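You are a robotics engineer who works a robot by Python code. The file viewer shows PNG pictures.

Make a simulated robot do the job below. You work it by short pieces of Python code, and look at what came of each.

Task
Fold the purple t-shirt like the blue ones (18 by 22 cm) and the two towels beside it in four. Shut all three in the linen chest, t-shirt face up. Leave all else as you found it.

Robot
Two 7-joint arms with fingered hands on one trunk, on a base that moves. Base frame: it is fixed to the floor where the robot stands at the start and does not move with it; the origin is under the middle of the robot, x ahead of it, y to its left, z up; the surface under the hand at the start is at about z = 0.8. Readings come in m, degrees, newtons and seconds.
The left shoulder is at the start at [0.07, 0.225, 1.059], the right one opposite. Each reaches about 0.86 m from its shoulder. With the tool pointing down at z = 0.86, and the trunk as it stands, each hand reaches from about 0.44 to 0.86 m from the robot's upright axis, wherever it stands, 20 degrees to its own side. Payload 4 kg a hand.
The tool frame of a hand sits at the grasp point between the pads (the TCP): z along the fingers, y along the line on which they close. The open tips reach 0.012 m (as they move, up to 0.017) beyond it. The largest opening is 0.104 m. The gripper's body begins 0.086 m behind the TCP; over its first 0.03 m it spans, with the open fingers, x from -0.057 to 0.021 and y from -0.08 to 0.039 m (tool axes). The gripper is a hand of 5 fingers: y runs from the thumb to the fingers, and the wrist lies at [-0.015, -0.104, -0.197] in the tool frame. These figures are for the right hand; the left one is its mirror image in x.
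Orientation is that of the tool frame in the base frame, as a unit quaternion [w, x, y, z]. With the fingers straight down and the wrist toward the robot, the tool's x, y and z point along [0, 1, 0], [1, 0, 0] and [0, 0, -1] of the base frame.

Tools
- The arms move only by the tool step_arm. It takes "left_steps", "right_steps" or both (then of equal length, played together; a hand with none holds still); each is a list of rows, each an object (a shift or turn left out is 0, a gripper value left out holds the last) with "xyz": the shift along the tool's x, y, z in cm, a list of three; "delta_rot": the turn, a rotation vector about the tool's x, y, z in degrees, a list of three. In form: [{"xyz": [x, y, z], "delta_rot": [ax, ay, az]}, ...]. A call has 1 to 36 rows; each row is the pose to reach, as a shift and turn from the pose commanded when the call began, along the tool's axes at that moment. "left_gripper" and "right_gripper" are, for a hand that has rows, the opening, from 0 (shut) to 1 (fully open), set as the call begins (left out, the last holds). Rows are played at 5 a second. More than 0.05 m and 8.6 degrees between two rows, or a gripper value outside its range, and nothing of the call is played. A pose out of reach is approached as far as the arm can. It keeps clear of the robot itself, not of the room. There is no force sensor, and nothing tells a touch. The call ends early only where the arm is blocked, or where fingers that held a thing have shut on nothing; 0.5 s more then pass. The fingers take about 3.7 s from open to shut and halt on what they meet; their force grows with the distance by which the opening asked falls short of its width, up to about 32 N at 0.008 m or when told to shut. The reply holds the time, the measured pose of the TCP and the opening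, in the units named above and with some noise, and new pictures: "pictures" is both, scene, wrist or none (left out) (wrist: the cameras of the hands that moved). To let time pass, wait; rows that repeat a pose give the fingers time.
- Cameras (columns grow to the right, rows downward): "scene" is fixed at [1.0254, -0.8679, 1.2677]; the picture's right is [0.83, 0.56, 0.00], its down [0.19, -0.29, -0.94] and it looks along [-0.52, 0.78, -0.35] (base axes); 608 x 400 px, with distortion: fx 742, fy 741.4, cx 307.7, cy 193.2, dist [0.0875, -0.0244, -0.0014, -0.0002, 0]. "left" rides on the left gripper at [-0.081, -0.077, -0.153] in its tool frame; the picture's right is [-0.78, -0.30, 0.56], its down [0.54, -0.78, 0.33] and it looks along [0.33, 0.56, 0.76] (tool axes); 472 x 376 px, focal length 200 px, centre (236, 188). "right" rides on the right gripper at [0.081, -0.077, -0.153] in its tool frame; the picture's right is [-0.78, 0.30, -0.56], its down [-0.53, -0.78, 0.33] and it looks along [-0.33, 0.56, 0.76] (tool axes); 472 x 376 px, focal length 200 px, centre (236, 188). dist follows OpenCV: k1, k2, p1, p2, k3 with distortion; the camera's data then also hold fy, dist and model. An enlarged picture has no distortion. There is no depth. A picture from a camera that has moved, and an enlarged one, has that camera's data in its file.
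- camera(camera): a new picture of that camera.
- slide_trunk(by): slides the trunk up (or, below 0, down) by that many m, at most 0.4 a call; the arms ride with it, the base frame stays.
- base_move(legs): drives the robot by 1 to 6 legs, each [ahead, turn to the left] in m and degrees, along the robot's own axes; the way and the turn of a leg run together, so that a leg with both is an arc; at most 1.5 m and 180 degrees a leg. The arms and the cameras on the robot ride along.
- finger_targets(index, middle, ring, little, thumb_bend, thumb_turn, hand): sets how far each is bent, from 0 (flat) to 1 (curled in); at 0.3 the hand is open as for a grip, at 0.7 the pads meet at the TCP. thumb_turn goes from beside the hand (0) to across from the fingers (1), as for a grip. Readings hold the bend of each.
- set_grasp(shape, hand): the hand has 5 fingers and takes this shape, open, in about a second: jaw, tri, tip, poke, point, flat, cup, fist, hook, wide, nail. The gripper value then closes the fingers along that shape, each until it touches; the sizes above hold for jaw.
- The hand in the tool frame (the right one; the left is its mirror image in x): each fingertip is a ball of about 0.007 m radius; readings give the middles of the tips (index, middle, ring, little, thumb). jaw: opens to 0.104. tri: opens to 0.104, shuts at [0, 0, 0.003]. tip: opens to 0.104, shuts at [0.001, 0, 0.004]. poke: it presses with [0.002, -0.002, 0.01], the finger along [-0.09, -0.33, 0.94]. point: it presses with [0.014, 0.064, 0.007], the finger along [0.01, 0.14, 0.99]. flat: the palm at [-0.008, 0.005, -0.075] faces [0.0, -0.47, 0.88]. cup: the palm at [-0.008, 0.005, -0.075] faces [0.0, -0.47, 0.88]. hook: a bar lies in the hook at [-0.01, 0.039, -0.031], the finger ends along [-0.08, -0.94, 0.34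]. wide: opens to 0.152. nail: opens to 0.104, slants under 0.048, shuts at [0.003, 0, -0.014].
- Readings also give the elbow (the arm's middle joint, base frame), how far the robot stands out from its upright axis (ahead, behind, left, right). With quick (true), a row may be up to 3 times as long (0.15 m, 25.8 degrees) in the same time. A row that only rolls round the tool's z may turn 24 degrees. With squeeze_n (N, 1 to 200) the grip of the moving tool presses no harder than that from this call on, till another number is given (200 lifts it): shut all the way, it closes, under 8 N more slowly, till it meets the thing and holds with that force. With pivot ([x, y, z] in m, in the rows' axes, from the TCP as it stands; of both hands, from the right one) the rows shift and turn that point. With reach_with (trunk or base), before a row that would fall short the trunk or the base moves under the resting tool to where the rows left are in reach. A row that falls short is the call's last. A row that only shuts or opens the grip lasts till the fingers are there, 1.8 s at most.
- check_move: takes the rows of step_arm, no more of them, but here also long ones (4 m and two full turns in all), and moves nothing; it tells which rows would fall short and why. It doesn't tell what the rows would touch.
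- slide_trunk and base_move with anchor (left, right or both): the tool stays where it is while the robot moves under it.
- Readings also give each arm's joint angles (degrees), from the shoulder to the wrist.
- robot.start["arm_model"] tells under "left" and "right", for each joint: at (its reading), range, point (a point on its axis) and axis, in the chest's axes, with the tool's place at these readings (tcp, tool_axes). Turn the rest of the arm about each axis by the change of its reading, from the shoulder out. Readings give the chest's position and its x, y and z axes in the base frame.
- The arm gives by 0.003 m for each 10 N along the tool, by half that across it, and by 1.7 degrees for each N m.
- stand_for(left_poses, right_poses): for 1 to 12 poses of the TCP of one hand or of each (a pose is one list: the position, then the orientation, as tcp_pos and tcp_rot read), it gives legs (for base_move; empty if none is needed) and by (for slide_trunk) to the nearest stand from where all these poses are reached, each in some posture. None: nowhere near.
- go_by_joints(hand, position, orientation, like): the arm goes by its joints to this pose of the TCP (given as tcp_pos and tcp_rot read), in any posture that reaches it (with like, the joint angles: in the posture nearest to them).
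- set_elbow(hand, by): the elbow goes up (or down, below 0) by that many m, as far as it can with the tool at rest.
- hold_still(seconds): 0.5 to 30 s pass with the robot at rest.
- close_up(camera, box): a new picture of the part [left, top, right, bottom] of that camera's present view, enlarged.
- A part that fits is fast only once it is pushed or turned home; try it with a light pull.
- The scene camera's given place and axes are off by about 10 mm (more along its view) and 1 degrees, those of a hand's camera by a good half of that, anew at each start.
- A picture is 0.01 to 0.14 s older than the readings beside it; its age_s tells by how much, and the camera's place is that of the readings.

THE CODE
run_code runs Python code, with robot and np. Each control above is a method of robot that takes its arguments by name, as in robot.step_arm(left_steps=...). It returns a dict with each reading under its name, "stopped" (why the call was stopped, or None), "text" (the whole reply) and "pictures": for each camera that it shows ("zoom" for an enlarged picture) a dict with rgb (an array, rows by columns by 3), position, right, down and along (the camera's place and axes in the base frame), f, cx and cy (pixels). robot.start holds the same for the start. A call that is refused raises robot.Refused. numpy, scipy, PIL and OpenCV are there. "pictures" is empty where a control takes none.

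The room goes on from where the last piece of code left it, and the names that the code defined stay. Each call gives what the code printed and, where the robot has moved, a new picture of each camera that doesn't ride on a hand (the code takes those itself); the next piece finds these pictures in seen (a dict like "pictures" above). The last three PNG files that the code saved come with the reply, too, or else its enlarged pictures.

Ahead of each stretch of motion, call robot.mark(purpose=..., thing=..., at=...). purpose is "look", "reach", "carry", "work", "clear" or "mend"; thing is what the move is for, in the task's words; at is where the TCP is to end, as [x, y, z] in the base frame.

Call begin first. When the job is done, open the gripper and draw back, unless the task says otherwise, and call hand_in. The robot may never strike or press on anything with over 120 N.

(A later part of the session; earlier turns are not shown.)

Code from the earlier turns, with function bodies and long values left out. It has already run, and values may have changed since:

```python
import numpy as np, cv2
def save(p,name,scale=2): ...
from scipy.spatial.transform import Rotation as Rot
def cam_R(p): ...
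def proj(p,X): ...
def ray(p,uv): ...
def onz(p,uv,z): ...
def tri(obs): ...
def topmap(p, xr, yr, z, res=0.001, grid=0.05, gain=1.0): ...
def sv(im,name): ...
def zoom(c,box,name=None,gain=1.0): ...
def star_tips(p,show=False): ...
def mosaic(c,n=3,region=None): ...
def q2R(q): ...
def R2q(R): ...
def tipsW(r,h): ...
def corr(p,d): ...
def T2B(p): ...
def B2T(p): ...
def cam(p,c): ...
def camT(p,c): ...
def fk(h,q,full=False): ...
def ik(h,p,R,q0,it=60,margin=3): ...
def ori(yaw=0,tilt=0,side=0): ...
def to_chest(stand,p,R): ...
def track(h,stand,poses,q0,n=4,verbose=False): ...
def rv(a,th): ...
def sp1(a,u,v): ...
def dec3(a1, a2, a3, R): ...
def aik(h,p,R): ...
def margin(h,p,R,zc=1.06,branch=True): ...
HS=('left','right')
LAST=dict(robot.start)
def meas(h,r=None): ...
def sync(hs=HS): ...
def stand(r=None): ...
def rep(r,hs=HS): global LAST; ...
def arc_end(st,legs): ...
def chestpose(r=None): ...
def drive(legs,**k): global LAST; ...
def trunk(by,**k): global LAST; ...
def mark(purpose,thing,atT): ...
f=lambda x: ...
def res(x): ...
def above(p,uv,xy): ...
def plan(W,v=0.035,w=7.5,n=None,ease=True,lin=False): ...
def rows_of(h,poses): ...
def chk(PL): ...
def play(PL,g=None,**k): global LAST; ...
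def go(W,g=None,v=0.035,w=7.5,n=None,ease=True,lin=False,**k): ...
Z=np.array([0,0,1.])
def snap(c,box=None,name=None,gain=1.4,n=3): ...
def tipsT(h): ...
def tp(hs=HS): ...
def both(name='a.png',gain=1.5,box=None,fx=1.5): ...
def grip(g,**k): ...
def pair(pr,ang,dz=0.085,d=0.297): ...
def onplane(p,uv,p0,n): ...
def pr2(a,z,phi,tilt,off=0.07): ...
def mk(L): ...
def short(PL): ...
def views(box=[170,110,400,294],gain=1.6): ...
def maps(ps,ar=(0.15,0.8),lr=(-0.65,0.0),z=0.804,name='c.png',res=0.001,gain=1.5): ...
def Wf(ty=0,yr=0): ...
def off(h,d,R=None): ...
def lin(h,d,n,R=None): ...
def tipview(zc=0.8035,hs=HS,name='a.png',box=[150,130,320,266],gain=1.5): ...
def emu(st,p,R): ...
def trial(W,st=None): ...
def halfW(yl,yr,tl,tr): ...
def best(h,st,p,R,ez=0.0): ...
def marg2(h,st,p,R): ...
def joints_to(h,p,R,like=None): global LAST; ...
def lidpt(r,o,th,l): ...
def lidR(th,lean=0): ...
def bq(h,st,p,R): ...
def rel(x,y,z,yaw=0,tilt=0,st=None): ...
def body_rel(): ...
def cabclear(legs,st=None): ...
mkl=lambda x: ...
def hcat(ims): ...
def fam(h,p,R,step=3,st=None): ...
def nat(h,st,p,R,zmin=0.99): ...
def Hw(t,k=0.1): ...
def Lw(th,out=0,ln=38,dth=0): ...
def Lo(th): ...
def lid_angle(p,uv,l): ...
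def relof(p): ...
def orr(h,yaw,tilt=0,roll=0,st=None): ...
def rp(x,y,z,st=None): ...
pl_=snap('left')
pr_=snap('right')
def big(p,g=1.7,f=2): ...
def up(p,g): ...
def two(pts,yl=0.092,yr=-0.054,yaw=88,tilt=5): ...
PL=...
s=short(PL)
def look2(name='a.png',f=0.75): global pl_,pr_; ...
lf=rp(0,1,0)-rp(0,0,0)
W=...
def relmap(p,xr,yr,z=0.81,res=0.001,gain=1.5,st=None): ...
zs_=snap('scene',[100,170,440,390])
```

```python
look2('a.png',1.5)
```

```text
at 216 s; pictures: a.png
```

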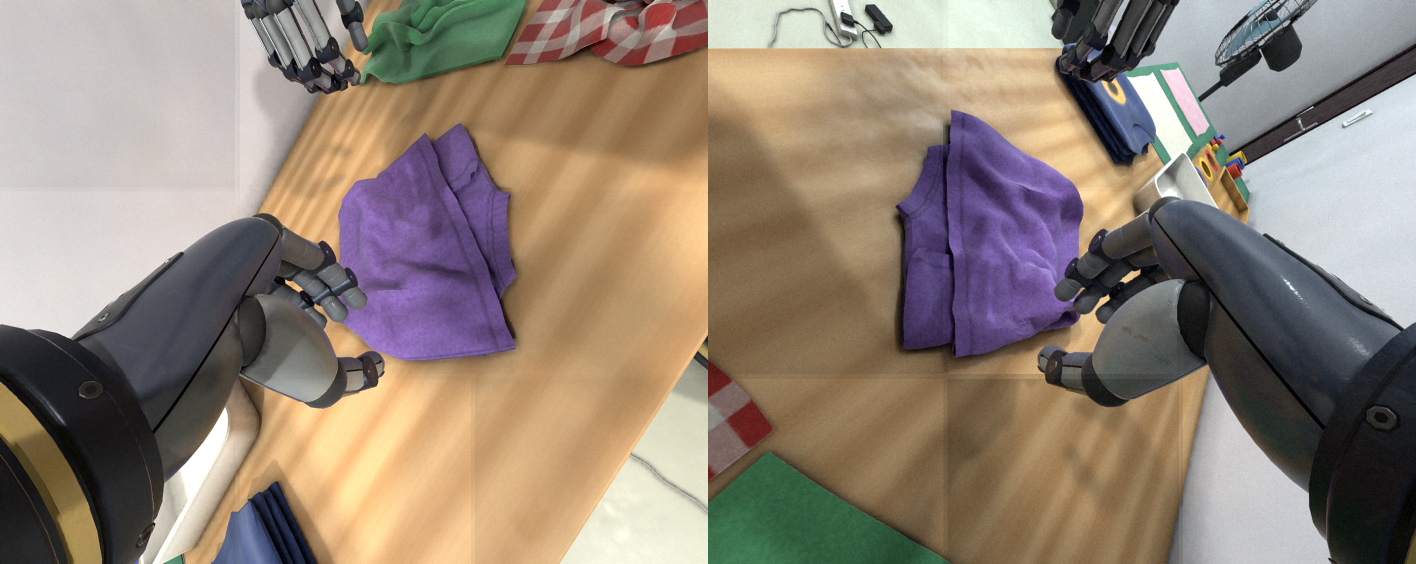

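```python
m1=relmap(pl_,(0.30,0.85),(-0.3,0.3),z=0.812,res=0.001,gain=1.5)
m2=relmap(pr_,(0.30,0.85),(-0.3,0.3),z=0.812,res=0.001,gain=1.8)
sv(np.hstack([m1,m2]),'b.png')
ps=snap('scene')
sv(np.clip(ps['rgb']*1.4,0,255).astype(np.uint8),'c.png')
sv(np.clip(pr_['rgb']*1.9,0,255).astype(np.uint8)[150:750,300:900].repeat(2,0).repeat(2,1),'d.png')
print(pl_['rgb'].shape, ps['rgb'].shape)
```

```text
(1128, 1416, 3) (800, 1216, 3)
at 216 s; pictures: b.png, c.png, d.png
```

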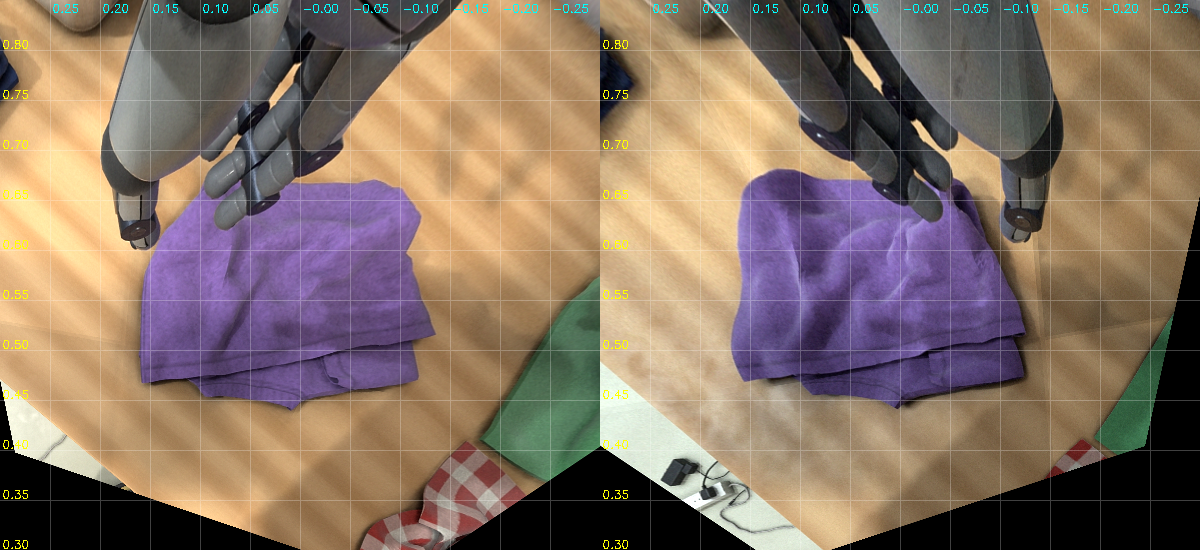

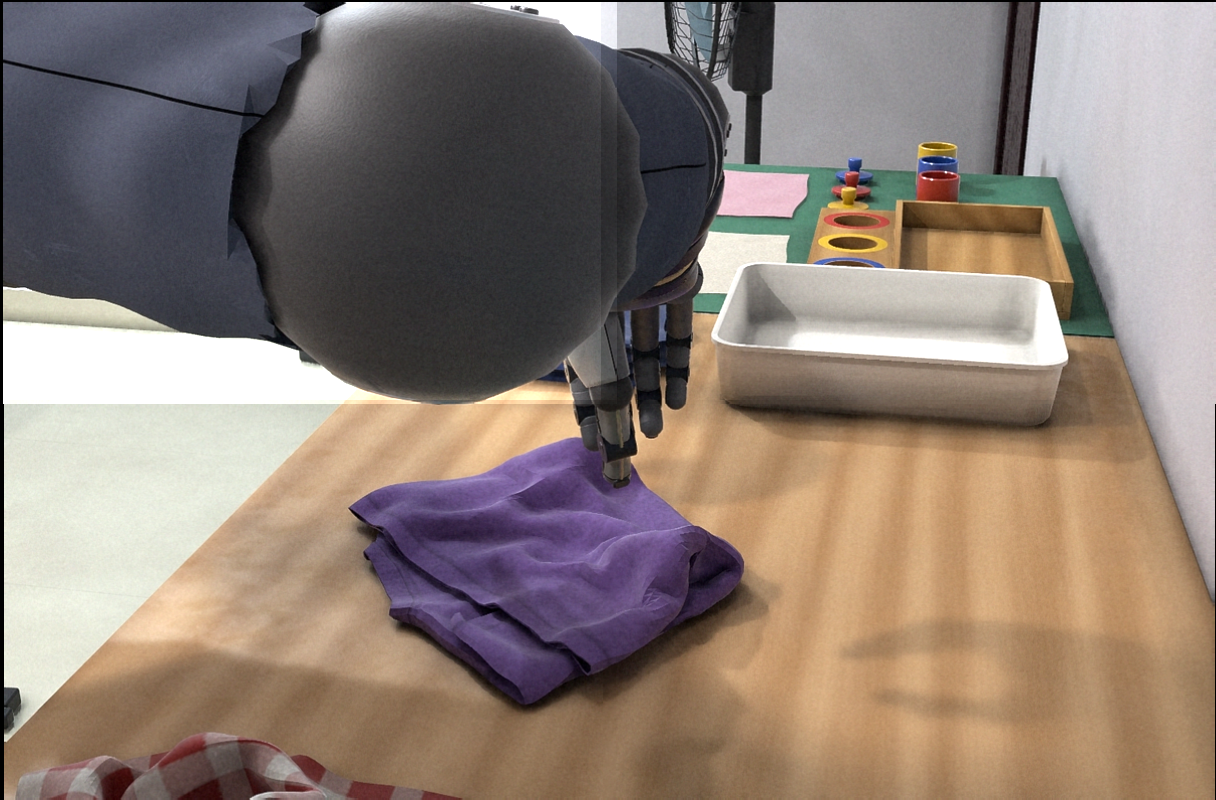

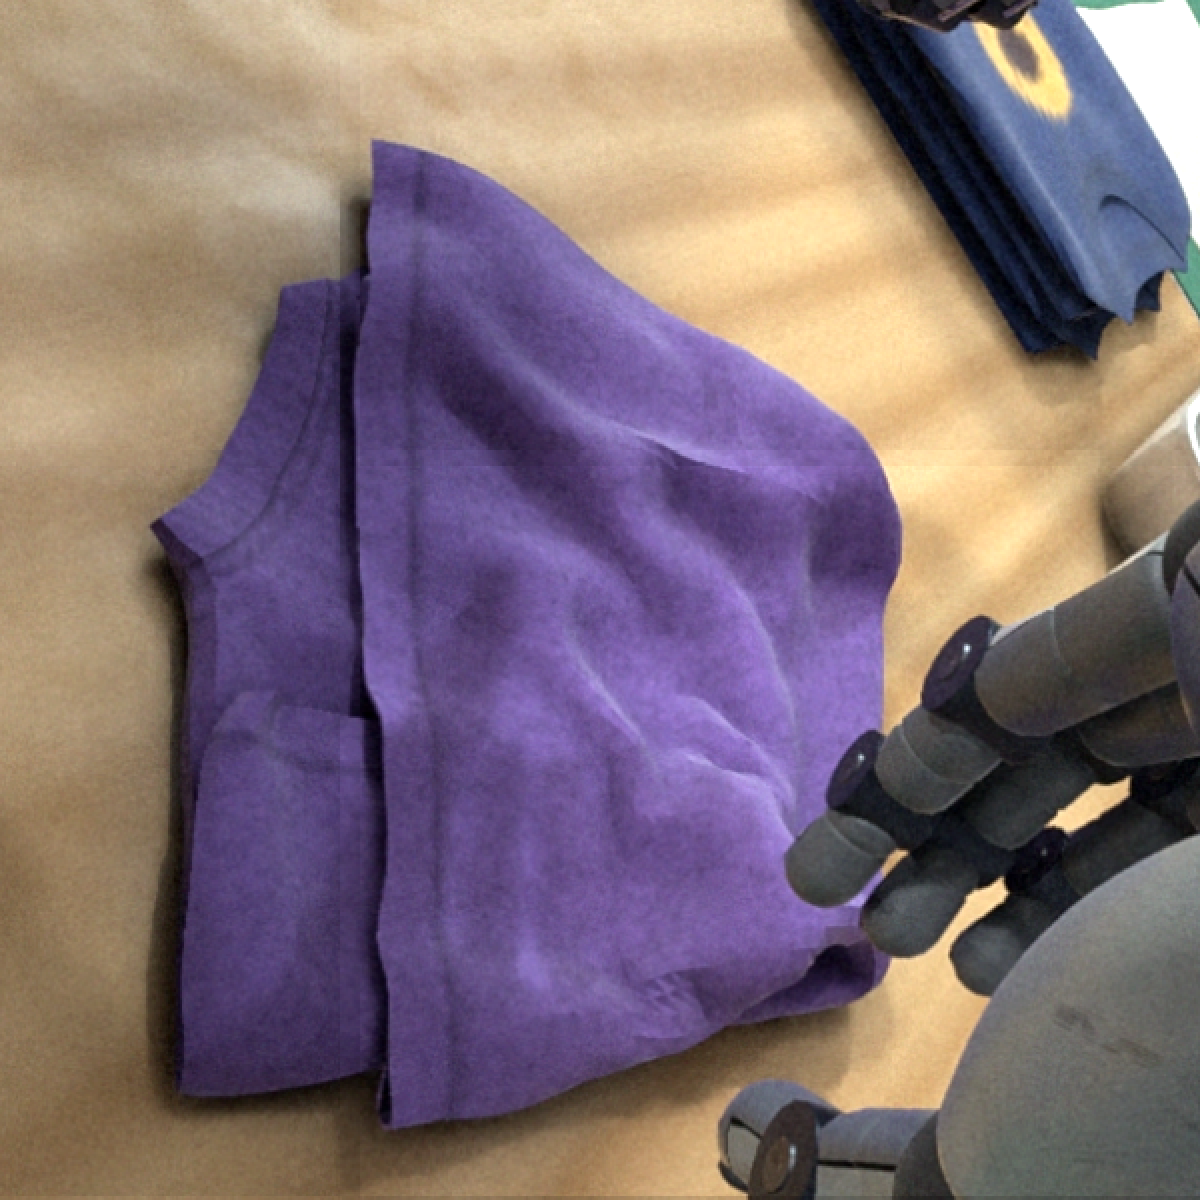

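```python
import linecache
def crop_at(c,X,half=30,gain=1.7,out=560):
    p0=snap(c,None,None,n=1) if c!='scene' else None
    if c=='scene':
        uv=np.array(proj(ps,X))/2; W_,H_=608,400
    else:
        uv=np.array(proj(p0,X)); uv=uv*472/p0['rgb'].shape[1]; W_,H_=472,376
    u0=int(np.clip(uv[0]-half,0,W_-2*half)); v0=int(np.clip(uv[1]-half,0,H_-2*half))
    p=snap(c,[u0,v0,u0+2*half,v0+2*half])
    k=out/p['rgb'].shape[1]
    im=cv2.resize(np.clip(p['rgb']*gain,0,255).astype(np.uint8),None,fx=k,fy=k,interpolation=cv2.INTER_CUBIC)
    return p,k,im
XL=rp(0.475,0.155,0.815); XR=rp(0.505,-0.115,0.815)
CL=[crop_at('left',XL,36),crop_at('right',XL,36,2.0),crop_at('scene',XL,45)]
CR=[crop_at('left',XR,36),crop_at('right',XR,36,2.0),crop_at('scene',XR,45)]
def rowim(C):
    H=min(c[2].shape[0] for c in C); return np.hstack([c[2][:H] for c in C])
sv(rowim(CL),'a.png'); sv(rowim(CR),'b.png'); print([c[2].shape for c in CL])
```

```text
[(446, 560, 3), (446, 560, 3), (366, 560, 3)]
at 216 s; pictures: a.png, b.png
```

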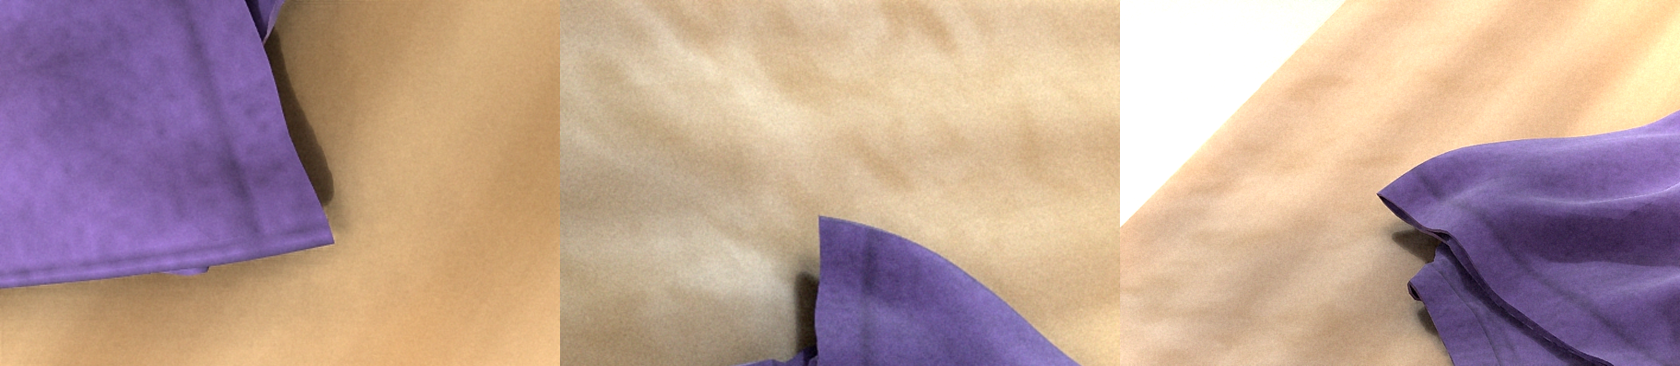

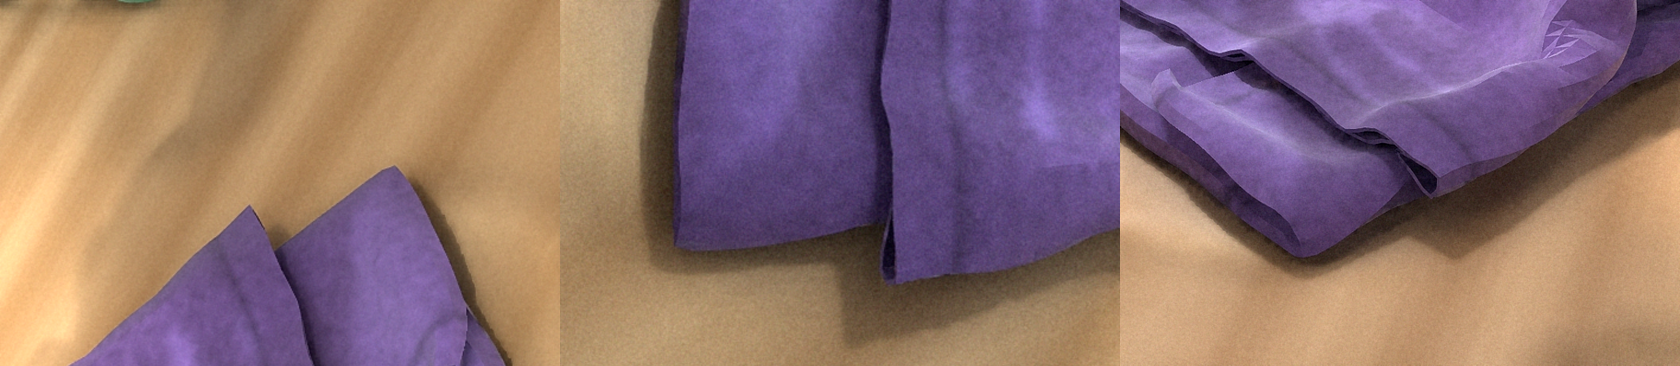

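```python
def tri3(C,uvs):
    obs=[(C[i][0],(np.array(uv,float)-[560*i,0])/C[i][1]) for i,uv in enumerate(uvs) if uv is not None]
    X=tri(obs); X=X[0] if isinstance(X,tuple) else X
    return relof(X).round(4),[np.round(np.array(proj(p,X))-uv,1) for p,uv in obs]
print('hemL',tri3(CL,[(333,243),(819,216),(1378,194)]))
print('hemR',tri3(CR,[(249,206),(895,283),(1436,194)]))
print('shoulderR',tri3(CR,[(394,166),(676,246),(1303,256)]))
print('sliver L',[relof(onz(CL[0][0],np.array((208,271))/CL[0][1],z)).round(3) for z in (0.803,0.815)])
```

```text
hemL (array([0.4684, 0.1585, 0.8104]), [array([-3.,  0.]), array([-2.2, -2.5]), array([1.3, 1. ])])
hemR (array([ 0.5133, -0.1263,  0.8179]), [array([1.3, 1.7]), array([-11.6,  -0.6]), array([10.7, -7.4])])
shoulderR (array([ 0.4725, -0.1222,  0.8069]), [array([-1.6,  1.8]), array([-10.3,  -1.4]), array([ 6.4, -2.9])])
sliver L [array([0.495, 0.16 , 0.803]), array([0.492, 0.162, 0.815])]
at 216 s; pictures: none, as the robot has not moved
```

```python
HL_=rp(0.4684,0.1585,0.810); HR_=rp(0.5133,-0.1263,0.818); print(HL_.round(3),HR_.round(3))
st0=stand()
for zt in (1.24,1.15):
  for st in [(-0.15,-0.38,5,zt),(-0.12,-0.38,5,zt),(-0.15,-0.38,-5,zt)]:
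    print(st,[marg2('left',st,HL_,ori(y)) for y in (-5,-25,-50)],[marg2('right',st,HR_,ori(y)) for y in (85,100,120)])
for zt in (1.24,1.32,1.40):
  st=(0,0,0,zt)
  for z in (1.27,1.32):
    for x in (0.40,0.48):
      print(zt,z,x,[marg2('left',st,np.array([x,0.155,z]),orr('left',-y,t,ro,st)) for y,t,ro in [(45,0,0),(45,20,0),(45,35,0),(70,0,0),(70,20,0),(70,20,20),(70,0,30),(0,25,0),(0,40,0)]])
print({k:v for k,v in robot.start.items() if 'trunk' in k})
print([l for l in robot.start['text'].split('\n') if 'trunk' in l.lower()])
```

```text
[ 0.245 -0.312  0.81 ] [ 0.463 -0.5    0.818]
(-0.15, -0.38, 5, 1.24) [26, 25, 29] [56, 46, 26]
(-0.12, -0.38, 5, 1.24) [22, 21, 24] [59, 51, 40]
(-0.15, -0.38, -5, 1.24) [19, 19, 22] [38, 18, -1]
(-0.15, -0.38, 5, 1.15) [15, 15, 19] [54, 46, 34]
(-0.12, -0.38, 5, 1.15) [11, 10, 13] [56, 48, 37]
(-0.15, -0.38, -5, 1.15) [8, 8, 11] [45, 38, -1]
1.24 1.27 0.4 [23, 11, 3, 30, 23, 12, 10, -1, -1]
1.24 1.27 0.48 [37, 25, 17, 39, 38, 26, 23, 10, 1]
1.24 1.32 0.4 [31, 18, 9, 33, 29, 18, 17, 6, -1]
1.24 1.32 0.48 [37, 31, 22, 35, 42, 32, 29, 17, 6]
1.32 1.27 0.4 [14, 3, -1, 22, 16, 6, 1, -1, -1]
1.32 1.27 0.48 [29, 18, 12, 38, 32, 21, 15, 3, -1]
1.32 1.32 0.4 [19, 8, 0, 27, 20, 9, 6, -1, -1]
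1.32 1.32 0.48 [34, 21, 14, 42, 36, 24, 20, 7, -1]
1.4 1.27 0.4 [8, -1, -1, 16, 13, 4, -1, -1, -1]
1.4 1.27 0.48 [24, 14, 11, 33, 29, 19, 12, 0, -1]
1.4 1.32 0.4 [11, 1, -1, 19, 14, 4, -1, -1, -1]
1.4 1.32 0.48 [26, 16, 11, 36, 31, 20, 14, 2, -1]
{'trunk travel left (down, up)': [-0.554, 0.386]}
['trunk travel left (down, up): [-0.554, 0.386]']
at 216 s; pictures: none, as the robot has not moved
```

```python
st=stand(); tg=np.array([-0.15,-0.38]); d=tg-np.array(st[:2]); hd=np.degrees(np.arctan2(d[1],d[0]))
legs=[[0,hd-st[2]],[np.linalg.norm(d),0],[0,5-hd]]
print(np.round(legs,3),cabclear(legs),[B2T(LAST[h+'_elbow']).round(3) for h in HS])
mark('reach','purple t-shirt',HL_+0.005*Z)
r=drive(legs); print(stand())
look2('a.png')
```

```text
[[   0.      71.245]
 [   0.381    0.   ]
 [   0.    -106.47 ]] (np.float64(0.15791385579567047), array([-0.15, -0.38,  5.  ])) [array([-0.116, -0.201,  1.147]), array([ 0.514, -0.897,  1.193])]
t=226.0 stopped: None stand [-0.152 -0.371  5.941  1.24 ]
   left [ 0.3572 -0.1566  0.9516] err mm [0. 0. 0.] deg 0.0 w 0.0281 q [ 62  53 -70 102  87 -54 -29]
   right [ 0.3856 -0.4354  0.9512] err mm [0. 0. 0.] deg 0.0 w 0.0304 q [ 78  49 -91 103  89 -43 -22]
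(np.float64(-0.1523631884277449), np.float64(-0.3707104784223552), np.float64(5.941115284868255), np.float64(1.2402999999999997))
at 226 s; pictures: scene, a.png
```

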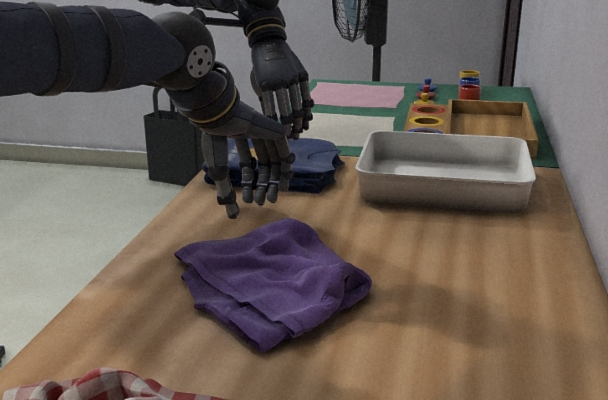

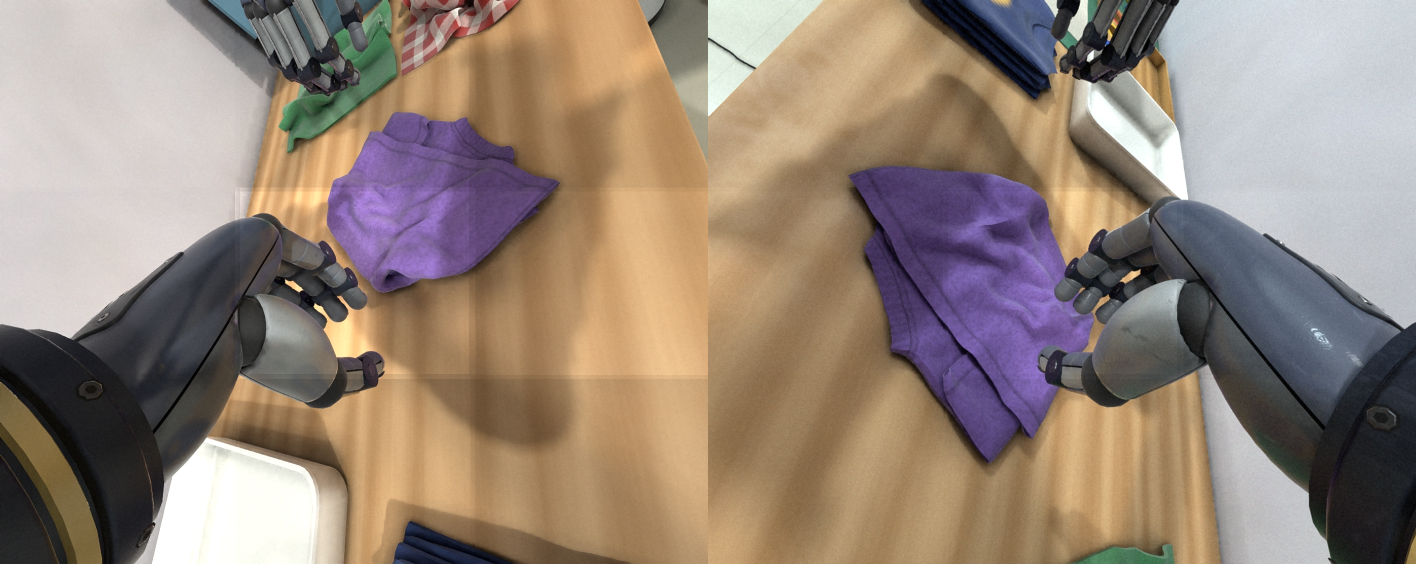

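```python
def u2(deg): return np.array([np.cos(np.radians(deg)),np.sin(np.radians(deg)),0.])
GL=HL_*[1,1,0]+0.013*u2(0); GR=HR_*[1,1,0]+0.011*u2(85); RL_,RR_=ori(-15,0),ori(113,3)
PL=plan({'left':[(GL+0.89*Z+[0.01,0.02,0],RL_),(GL+0.838*Z,RL_)],'right':[(GR+0.90*Z+[-0.01,0.005,0],RR_),(GR+0.85*Z,RR_)]},v=0.03); s=short(PL); print(len(PL['left']),s)
if s.startswith('every'):
    r=play(PL,{'left':0.24,'right':0.24}); tipview(0.815); ps_=snap('scene',None,'b.png',1.4); tp()
```

```text
11 every row is in reach
t=228.6 stopped: None stand [-0.152 -0.371  5.992  1.24 ]
   left [ 0.2581 -0.311   0.8376] err mm [ 0.2  0.5 -0.4] deg 0.2 w 0.0247 q [ 41  30 -79 119  13 -78  64]
   right [ 0.4645 -0.4889  0.8502] err mm [0.5 0.1 0.2] deg 0.4 w 0.0251 q [  69   25  -83   40  120  -79 -102]
     left tips z [0.8339 0.8331 0.8379 0.8489 0.8354] y [ 0.0198  0.0204  0.0199  0.0231 -0.0203] [0.6, 0.6, 0.6, 0.6, 0.6, 1.0]
     right tips z [0.8466 0.8474 0.8513 0.8637 0.8454] y [ 0.0191  0.0185  0.0199  0.0225 -0.0201] [0.61, 0.6, 0.6, 0.6, 0.6, 1.0]
at 229 s; pictures: scene, a.png, b.png
```

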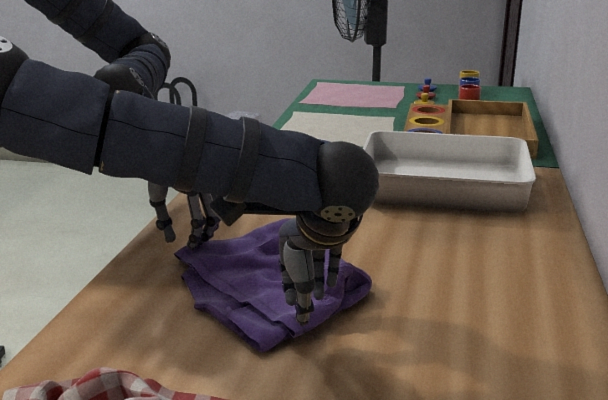

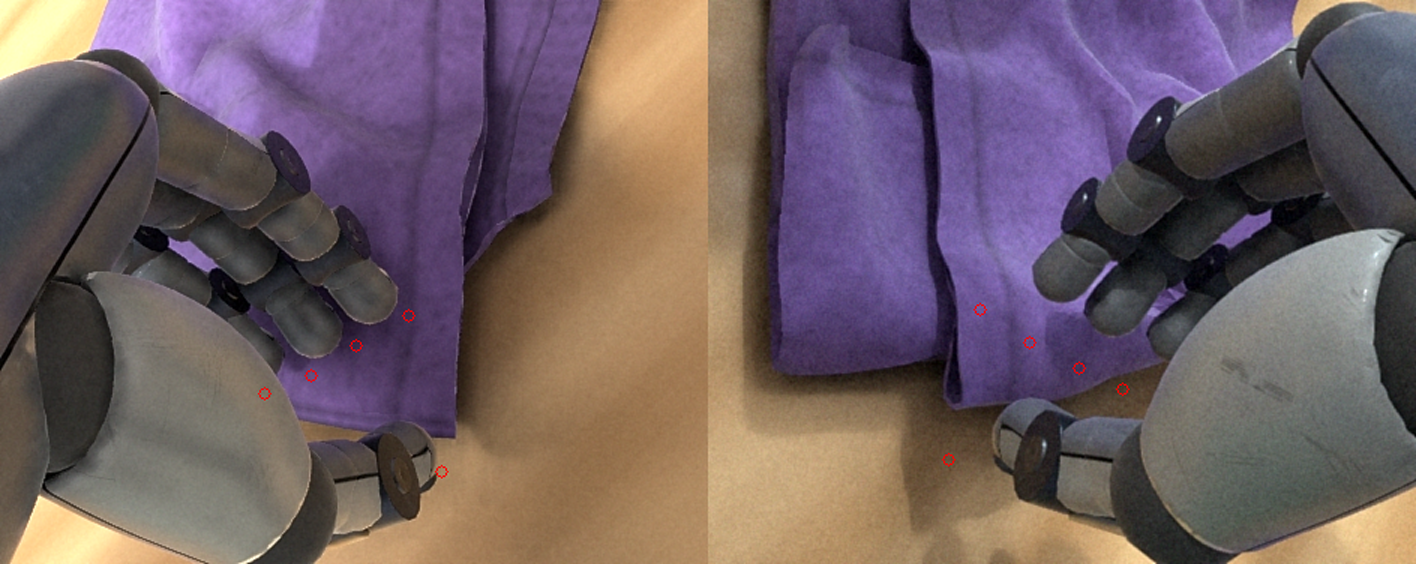

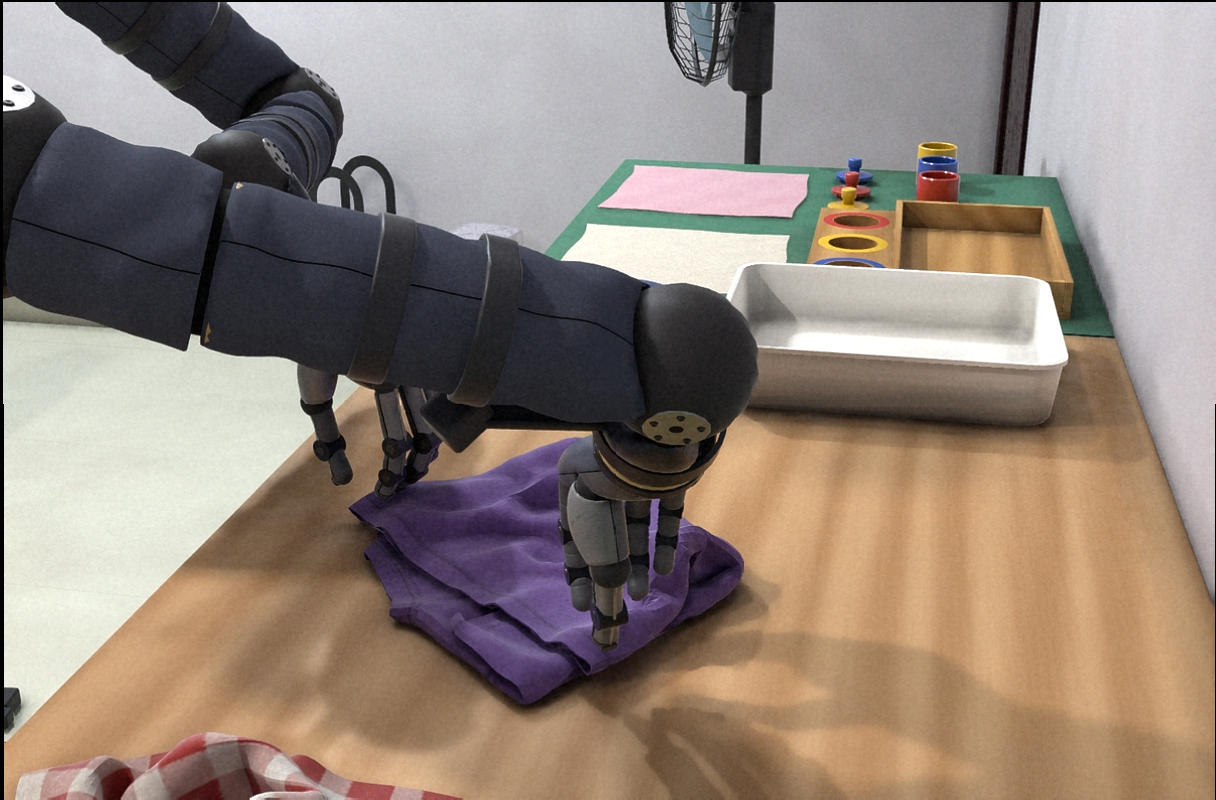

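```python
GR=GR+0.004*u2(45)+0.002*u2(113); GL=GL+0.001*u2(-15)
r=go({'left':[(GL+0.8135*Z,RL_)],'right':[(GR+0.823*Z,RR_)]},v=0.012); tp()
mark('work','purple t-shirt',GR+0.89*Z)
r=grip({'left':0,'right':0}); tp()
r=go({'left':[(GL+0.885*Z+0.015*u2(60),RL_)],'right':[(GR+0.89*Z+0.012*u2(10),RR_)]},v=0.02)
both(box=[130,100,380,300]); ps_=snap('scene',None,'b.png',1.4)
```

```text
t=230.4 stopped: None stand [-0.153 -0.37   5.992  1.24 ]
   left [ 0.2594 -0.3111  0.8161] err mm [0.5 0.6 2.6] deg 0.4 w 0.0258 q [ 39  30 -80 116  10 -74  64]
   right [ 0.4667 -0.4846  0.8237] err mm [ 0.6 -0.3  0.7] deg 0.2 w 0.0251 q [  67   20  -82   32  119  -79 -106]
     left tips z [0.8118 0.8132 0.8166 0.8276 0.8138] y [ 0.0187  0.0195  0.0199  0.0231 -0.0203] [0.61, 0.61, 0.6, 0.6, 0.6, 1.0]
     right tips z [0.82   0.8209 0.8248 0.8372 0.8189] y [ 0.0191  0.0185  0.0199  0.0225 -0.0201] [0.61, 0.6, 0.6, 0.6, 0.6, 1.0]
t=232.7 stopped: None stand [-0.153 -0.37   5.997  1.24 ]
   left [ 0.2587 -0.3116  0.8158] err mm [-0.2  0.2  2.3] deg 0.3 w 0.0 q [ 39  30 -80 116  11 -74  64]
   right [ 0.4666 -0.4847  0.8236] err mm [ 0.5 -0.4  0.6] deg 0.2 w 0.0 q [  67   21  -82   32  119  -79 -106]
     left tips z [0.8111 0.8135 0.8158 0.8274 0.8139] y [0.0041 0.001  0.     0.0007 0.0015] [0.68, 0.72, 0.72, 0.72, 0.7, 1.0]
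     right tips z [0.8214 0.8191 0.8227 0.8362 0.8224] y [-0.003   0.0008 -0.0005  0.0025 -0.0003] [0.72, 0.72, 0.72, 0.72, 0.74, 1.0]
t=235.0 stopped: None stand [-0.152 -0.37   5.992  1.24 ]
   left [ 0.2666 -0.2982  0.8852] err mm [0.2 0.6 0.2] deg 0.2 w 0.0 q [ 45  32 -76 124  20 -82  62]
   right [ 0.4775 -0.4816  0.8898] err mm [-0.4  0.6 -0.2] deg 0.3 w 0.0 q [ 72  24 -80  39 118 -83 -99]
at 236 s; pictures: scene, a.png, b.png
```

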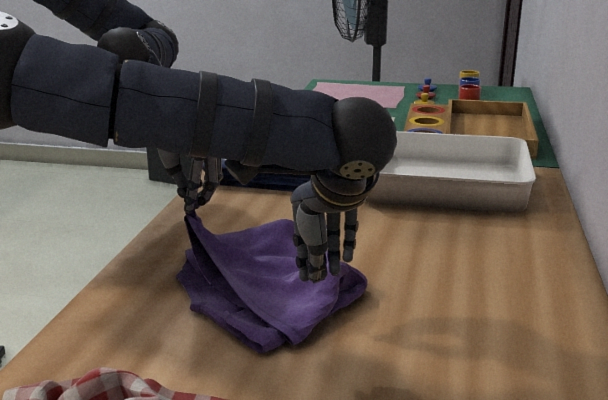

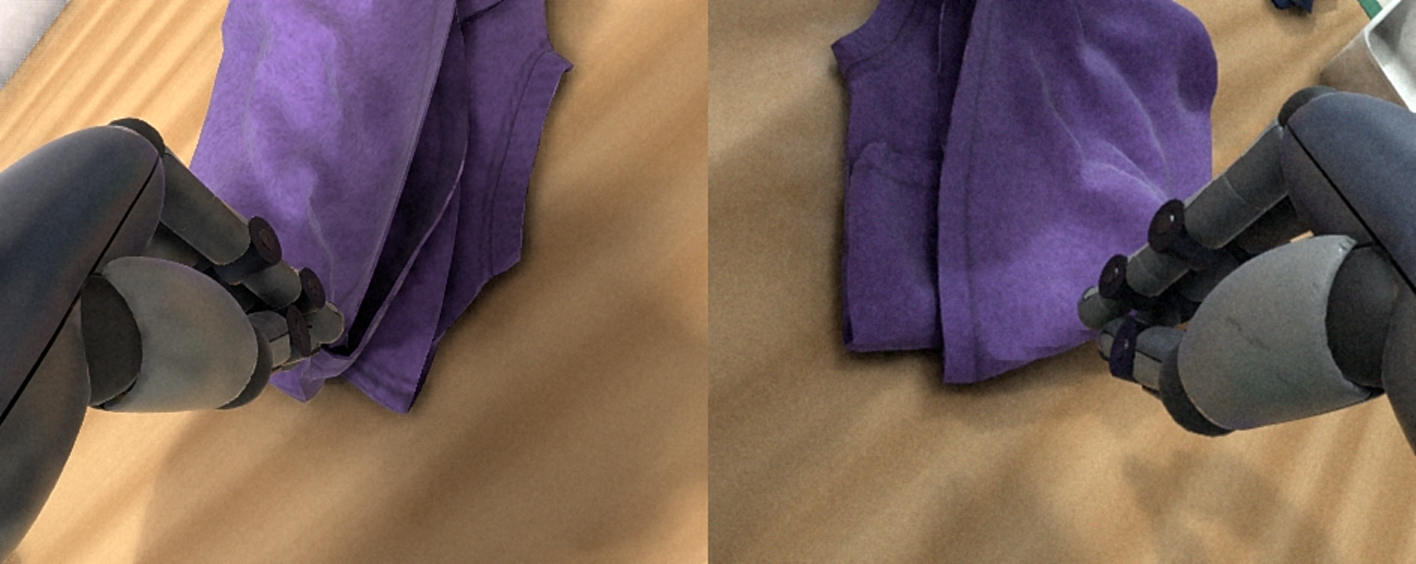

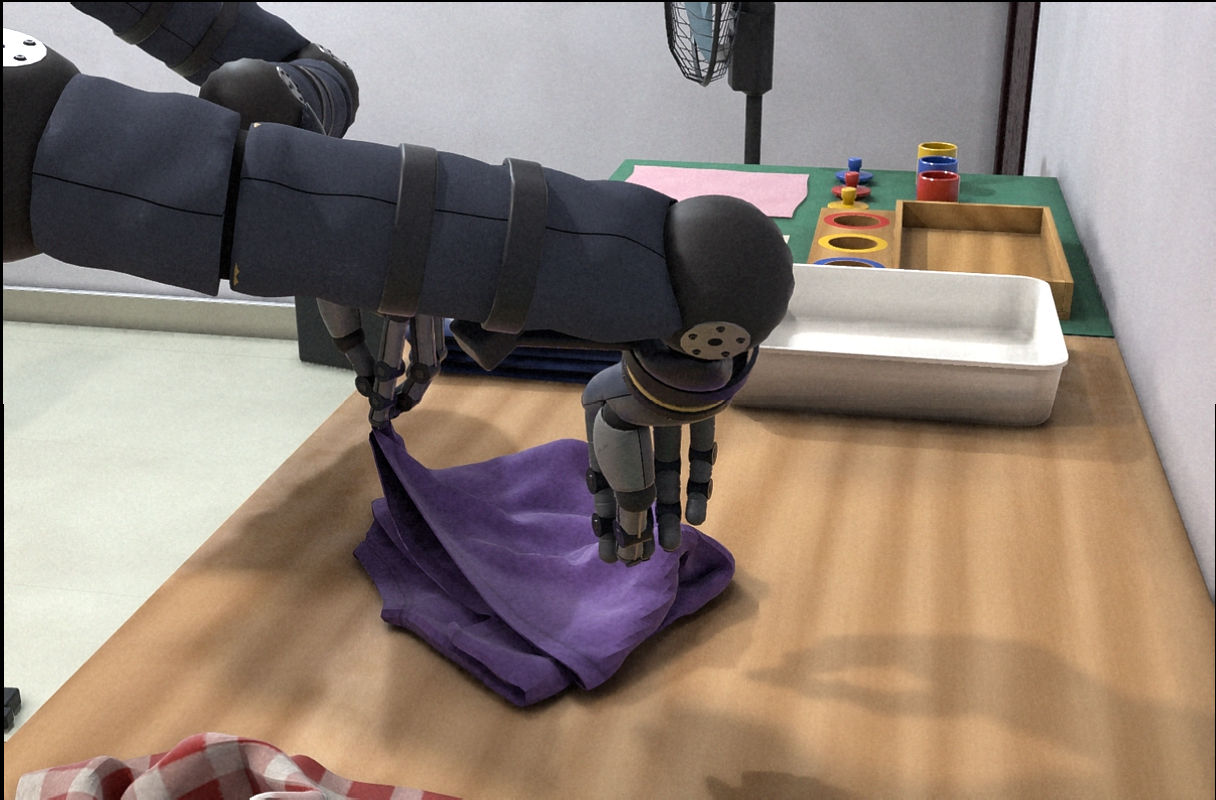

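```python
ps=ps_
XR=HR_+[-0.005,-0.005,-0.008]
CR=[crop_at('left',XR,30),crop_at('right',XR,40,2.0),crop_at('scene',XR,45)]
sv(rowim(CR),'b.png')
pr_=snap('right'); pl_=snap('left'); maps([pr_,pl_],ar=(0.2,0.65),lr=(-0.62,-0.17),z=0.808,res=0.0007)
```

```text
at 243 s; pictures: b.png, c.png
```

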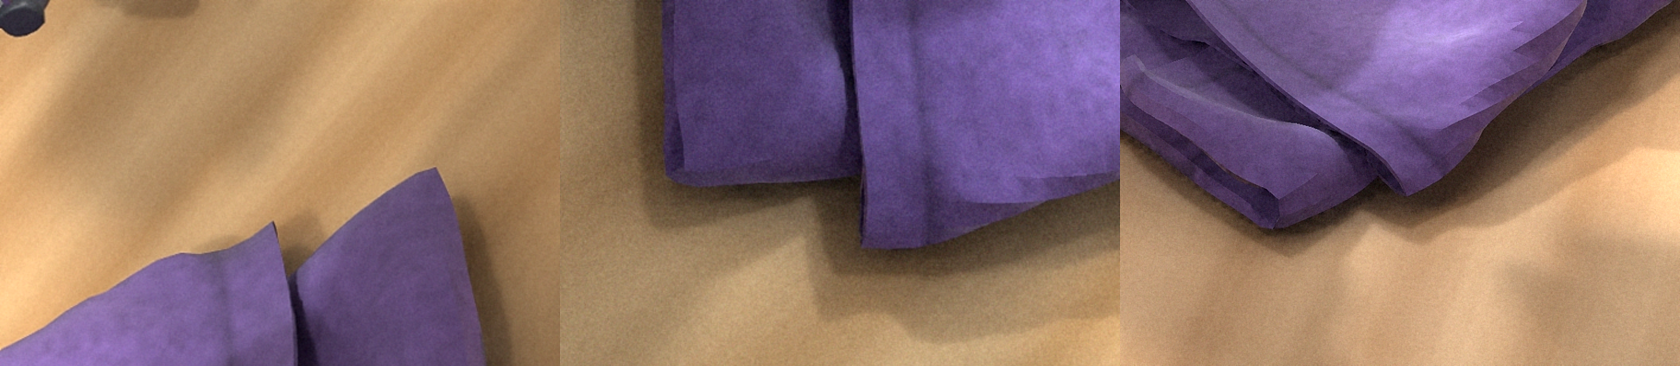

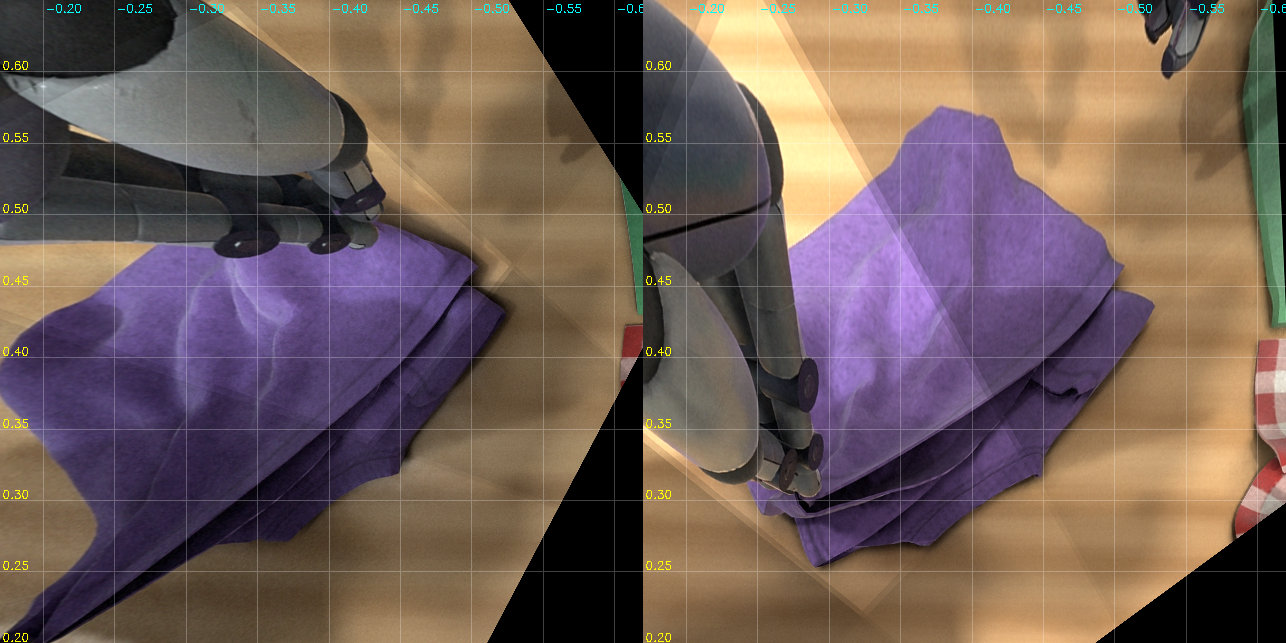

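```python
obs=[(CR[i][0],(np.array(uv,float)-[560*i,0])/CR[i][1]) for i,uv in enumerate([(274,222),(863,247),(1405,194)])]
Xc=tri(obs)[0]; print(Xc.round(4), onz(obs[1][0],obs[1][1],Xc[2]).round(4))
GR=onz(obs[1][0],obs[1][1],Xc[2])*[1,1,0]+0.010*u2(72); RR_=ori(92,4)
mark('mend','purple t-shirt',GR+0.812*Z)
r=go({'right':[(GR+0.85*Z,RR_),(GR+0.828*Z,RR_)]},{'right':0.22},v=0.016); tipview(0.809,hs=('right',)); tp(('right',))
```

```text
[ 0.4618 -0.5058  0.8093] [ 0.4638 -0.5048  0.8093]
t=244.5 stopped: None stand [-0.152 -0.37   5.992  1.241]
   right [ 0.4667 -0.4952  0.8283] err mm [-0.2  0.1  0.3] deg 0.1 w 0.0239 q [ 63  34 -80  53 118 -61 -84]
     right tips z [0.8261 0.8257 0.8297 0.8414 0.8238] y [ 0.0184  0.0184  0.0191  0.0212 -0.0203] [0.62, 0.61, 0.61, 0.61, 0.6, 1.0]
at 245 s; pictures: scene, a.png
```

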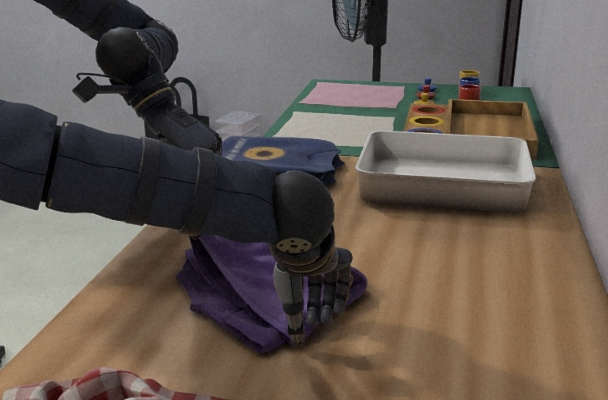

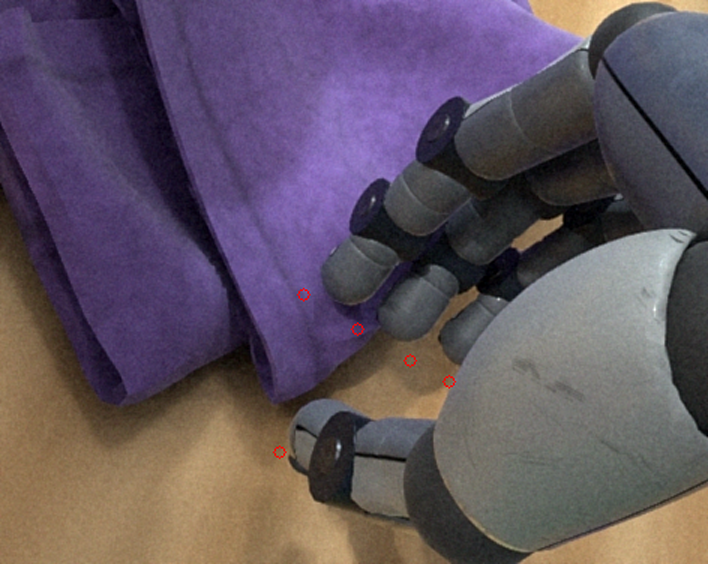

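```python
GR=GR+0.002*u2(100)
r=go({'right':[(GR+0.8125*Z,RR_)]},v=0.012); tp(('right',))
r=grip({'right':0}); tp(('right',))
mark('work','purple t-shirt',GR+0.885*Z)
r=go({'right':[(GR+0.885*Z+0.015*u2(70),ori(97,2))]},v=0.02)
both(box=[130,100,380,300]); ps_=snap('scene',None,'b.png',1.4)
```

```text
t=248.6 stopped: None stand [-0.153 -0.37   5.987  1.241]
   right [ 0.4663 -0.4933  0.8142] err mm [-0.2  0.   1.7] deg 0.1 w 0.0239 q [ 62  32 -80  51 118 -61 -85]
     right tips z [0.813  0.8116 0.8156 0.8273 0.8097] y [ 0.0179  0.0184  0.0191  0.0212 -0.0203] [0.62, 0.62, 0.61, 0.61, 0.6, 1.0]
t=250.6 stopped: None stand [-0.153 -0.37   5.985  1.241]
   right [ 0.4662 -0.4924  0.8144] err mm [-0.3  0.9  1.9] deg 0.1 w 0.0 q [ 62  32 -80  51 118 -61 -85]
     right tips z [0.8104 0.8109 0.8132 0.826  0.8114] y [ 0.0021 -0.0007 -0.0004  0.0021 -0.002 ] [0.7, 0.72, 0.71, 0.72, 0.7, 1.0]
t=252.3 stopped: None stand [-0.152 -0.37   5.992  1.24 ]
   right [ 0.4714 -0.4793  0.885 ] err mm [-0.2 -0.1 -0. ] deg 0.2 w 0.0 q [ 70  33 -82  57 117 -67 -80]
at 253 s; pictures: scene, a.png, b.png
```

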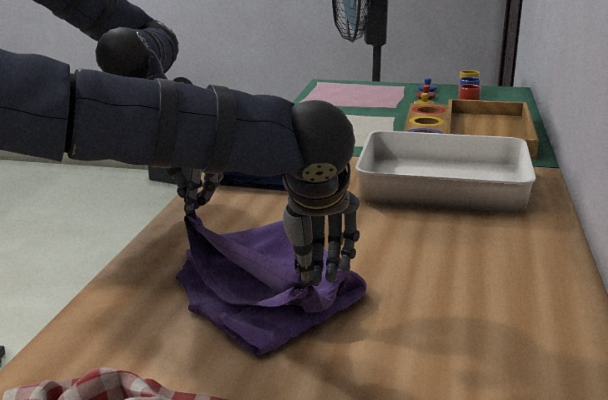

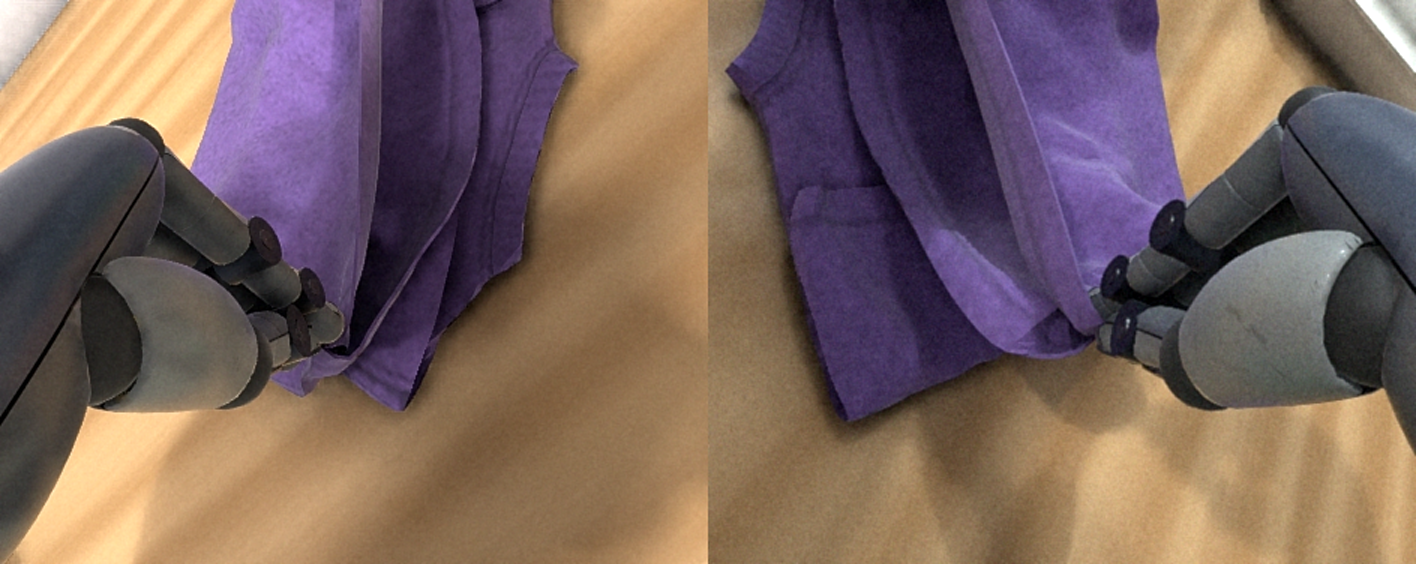

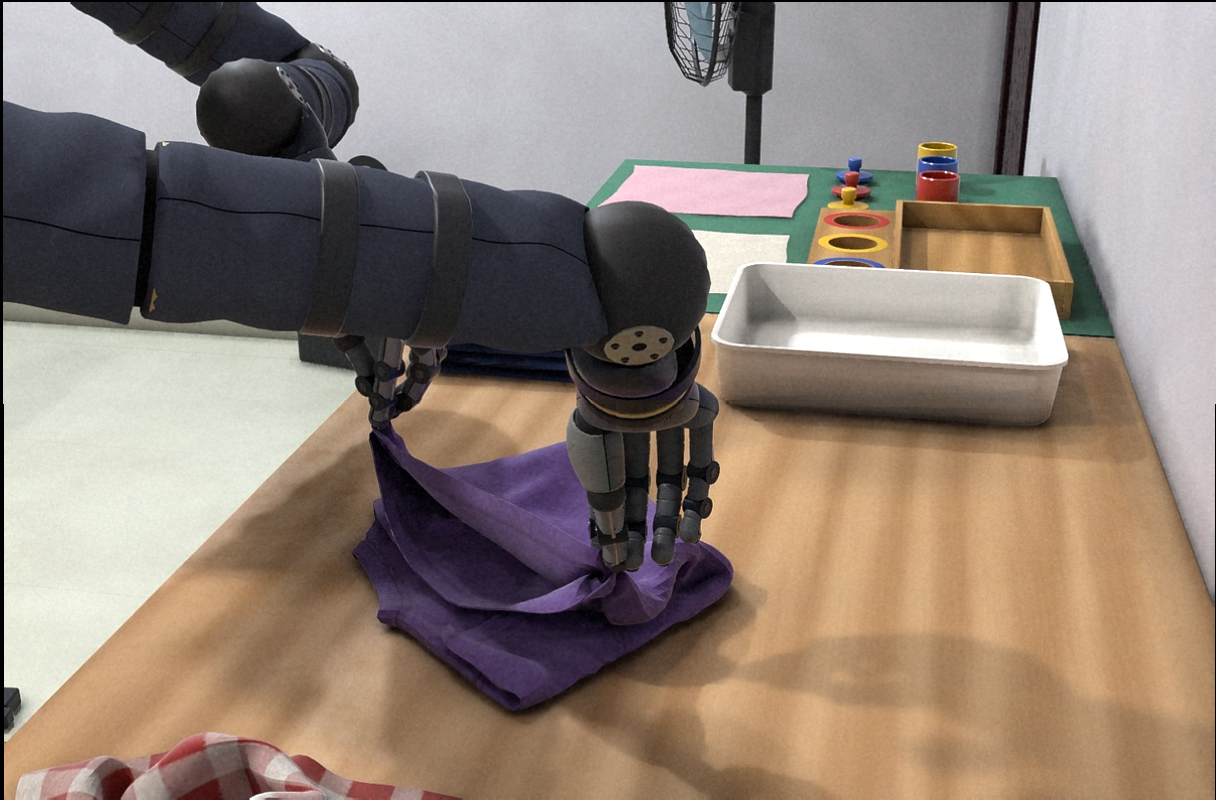

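```python
def prw(a,l,z,phi,d=0.141,yl=-63.5,yr=48.5,roll=0,tilt=0):
    c=np.array([a,l,z]); n=u2(phi+90); st=(0,0,phi,0)
    return {'left':(c+d*n,orr('left',yl,tilt,roll,st)),'right':(c-d*n,orr('right',yr,tilt,roll,st))}
def mk(L): return {h:[w[h] for w in L] for h in HS}
W=mk([prw(0.405,-0.35,1.0,42),prw(0.39,-0.35,1.12,36),prw(0.335,-0.36,1.22,28),prw(0.29,-0.34,1.285,12),prw(0.26,-0.32,1.295,1)])
PL=plan(W,v=0.024,w=5); s=short(PL); print(len(PL['left']),s)
if s.startswith('every'):
    mark('work','purple t-shirt',W['right'][-1][0])
    r=play(PL); ps_=snap('scene',None,'b.png',1.4); look2('a.png')
```

```text
25 every row is in reach
t=261.9 stopped: None stand [-0.153 -0.37   5.992  1.24 ]
   left [ 0.257  -0.1782  1.295 ] err mm [-0.5  0.8 -0. ] deg 0.1 w 0.0 q [  90   42  -40  106  107 -101    2]
   right [ 0.261  -0.4608  1.2949] err mm [-1.5  0.2 -0.1] deg 0.3 w 0.0 q [125  54 -80 118 111 -79  28]
at 266 s; pictures: scene, b.png, a.png
```

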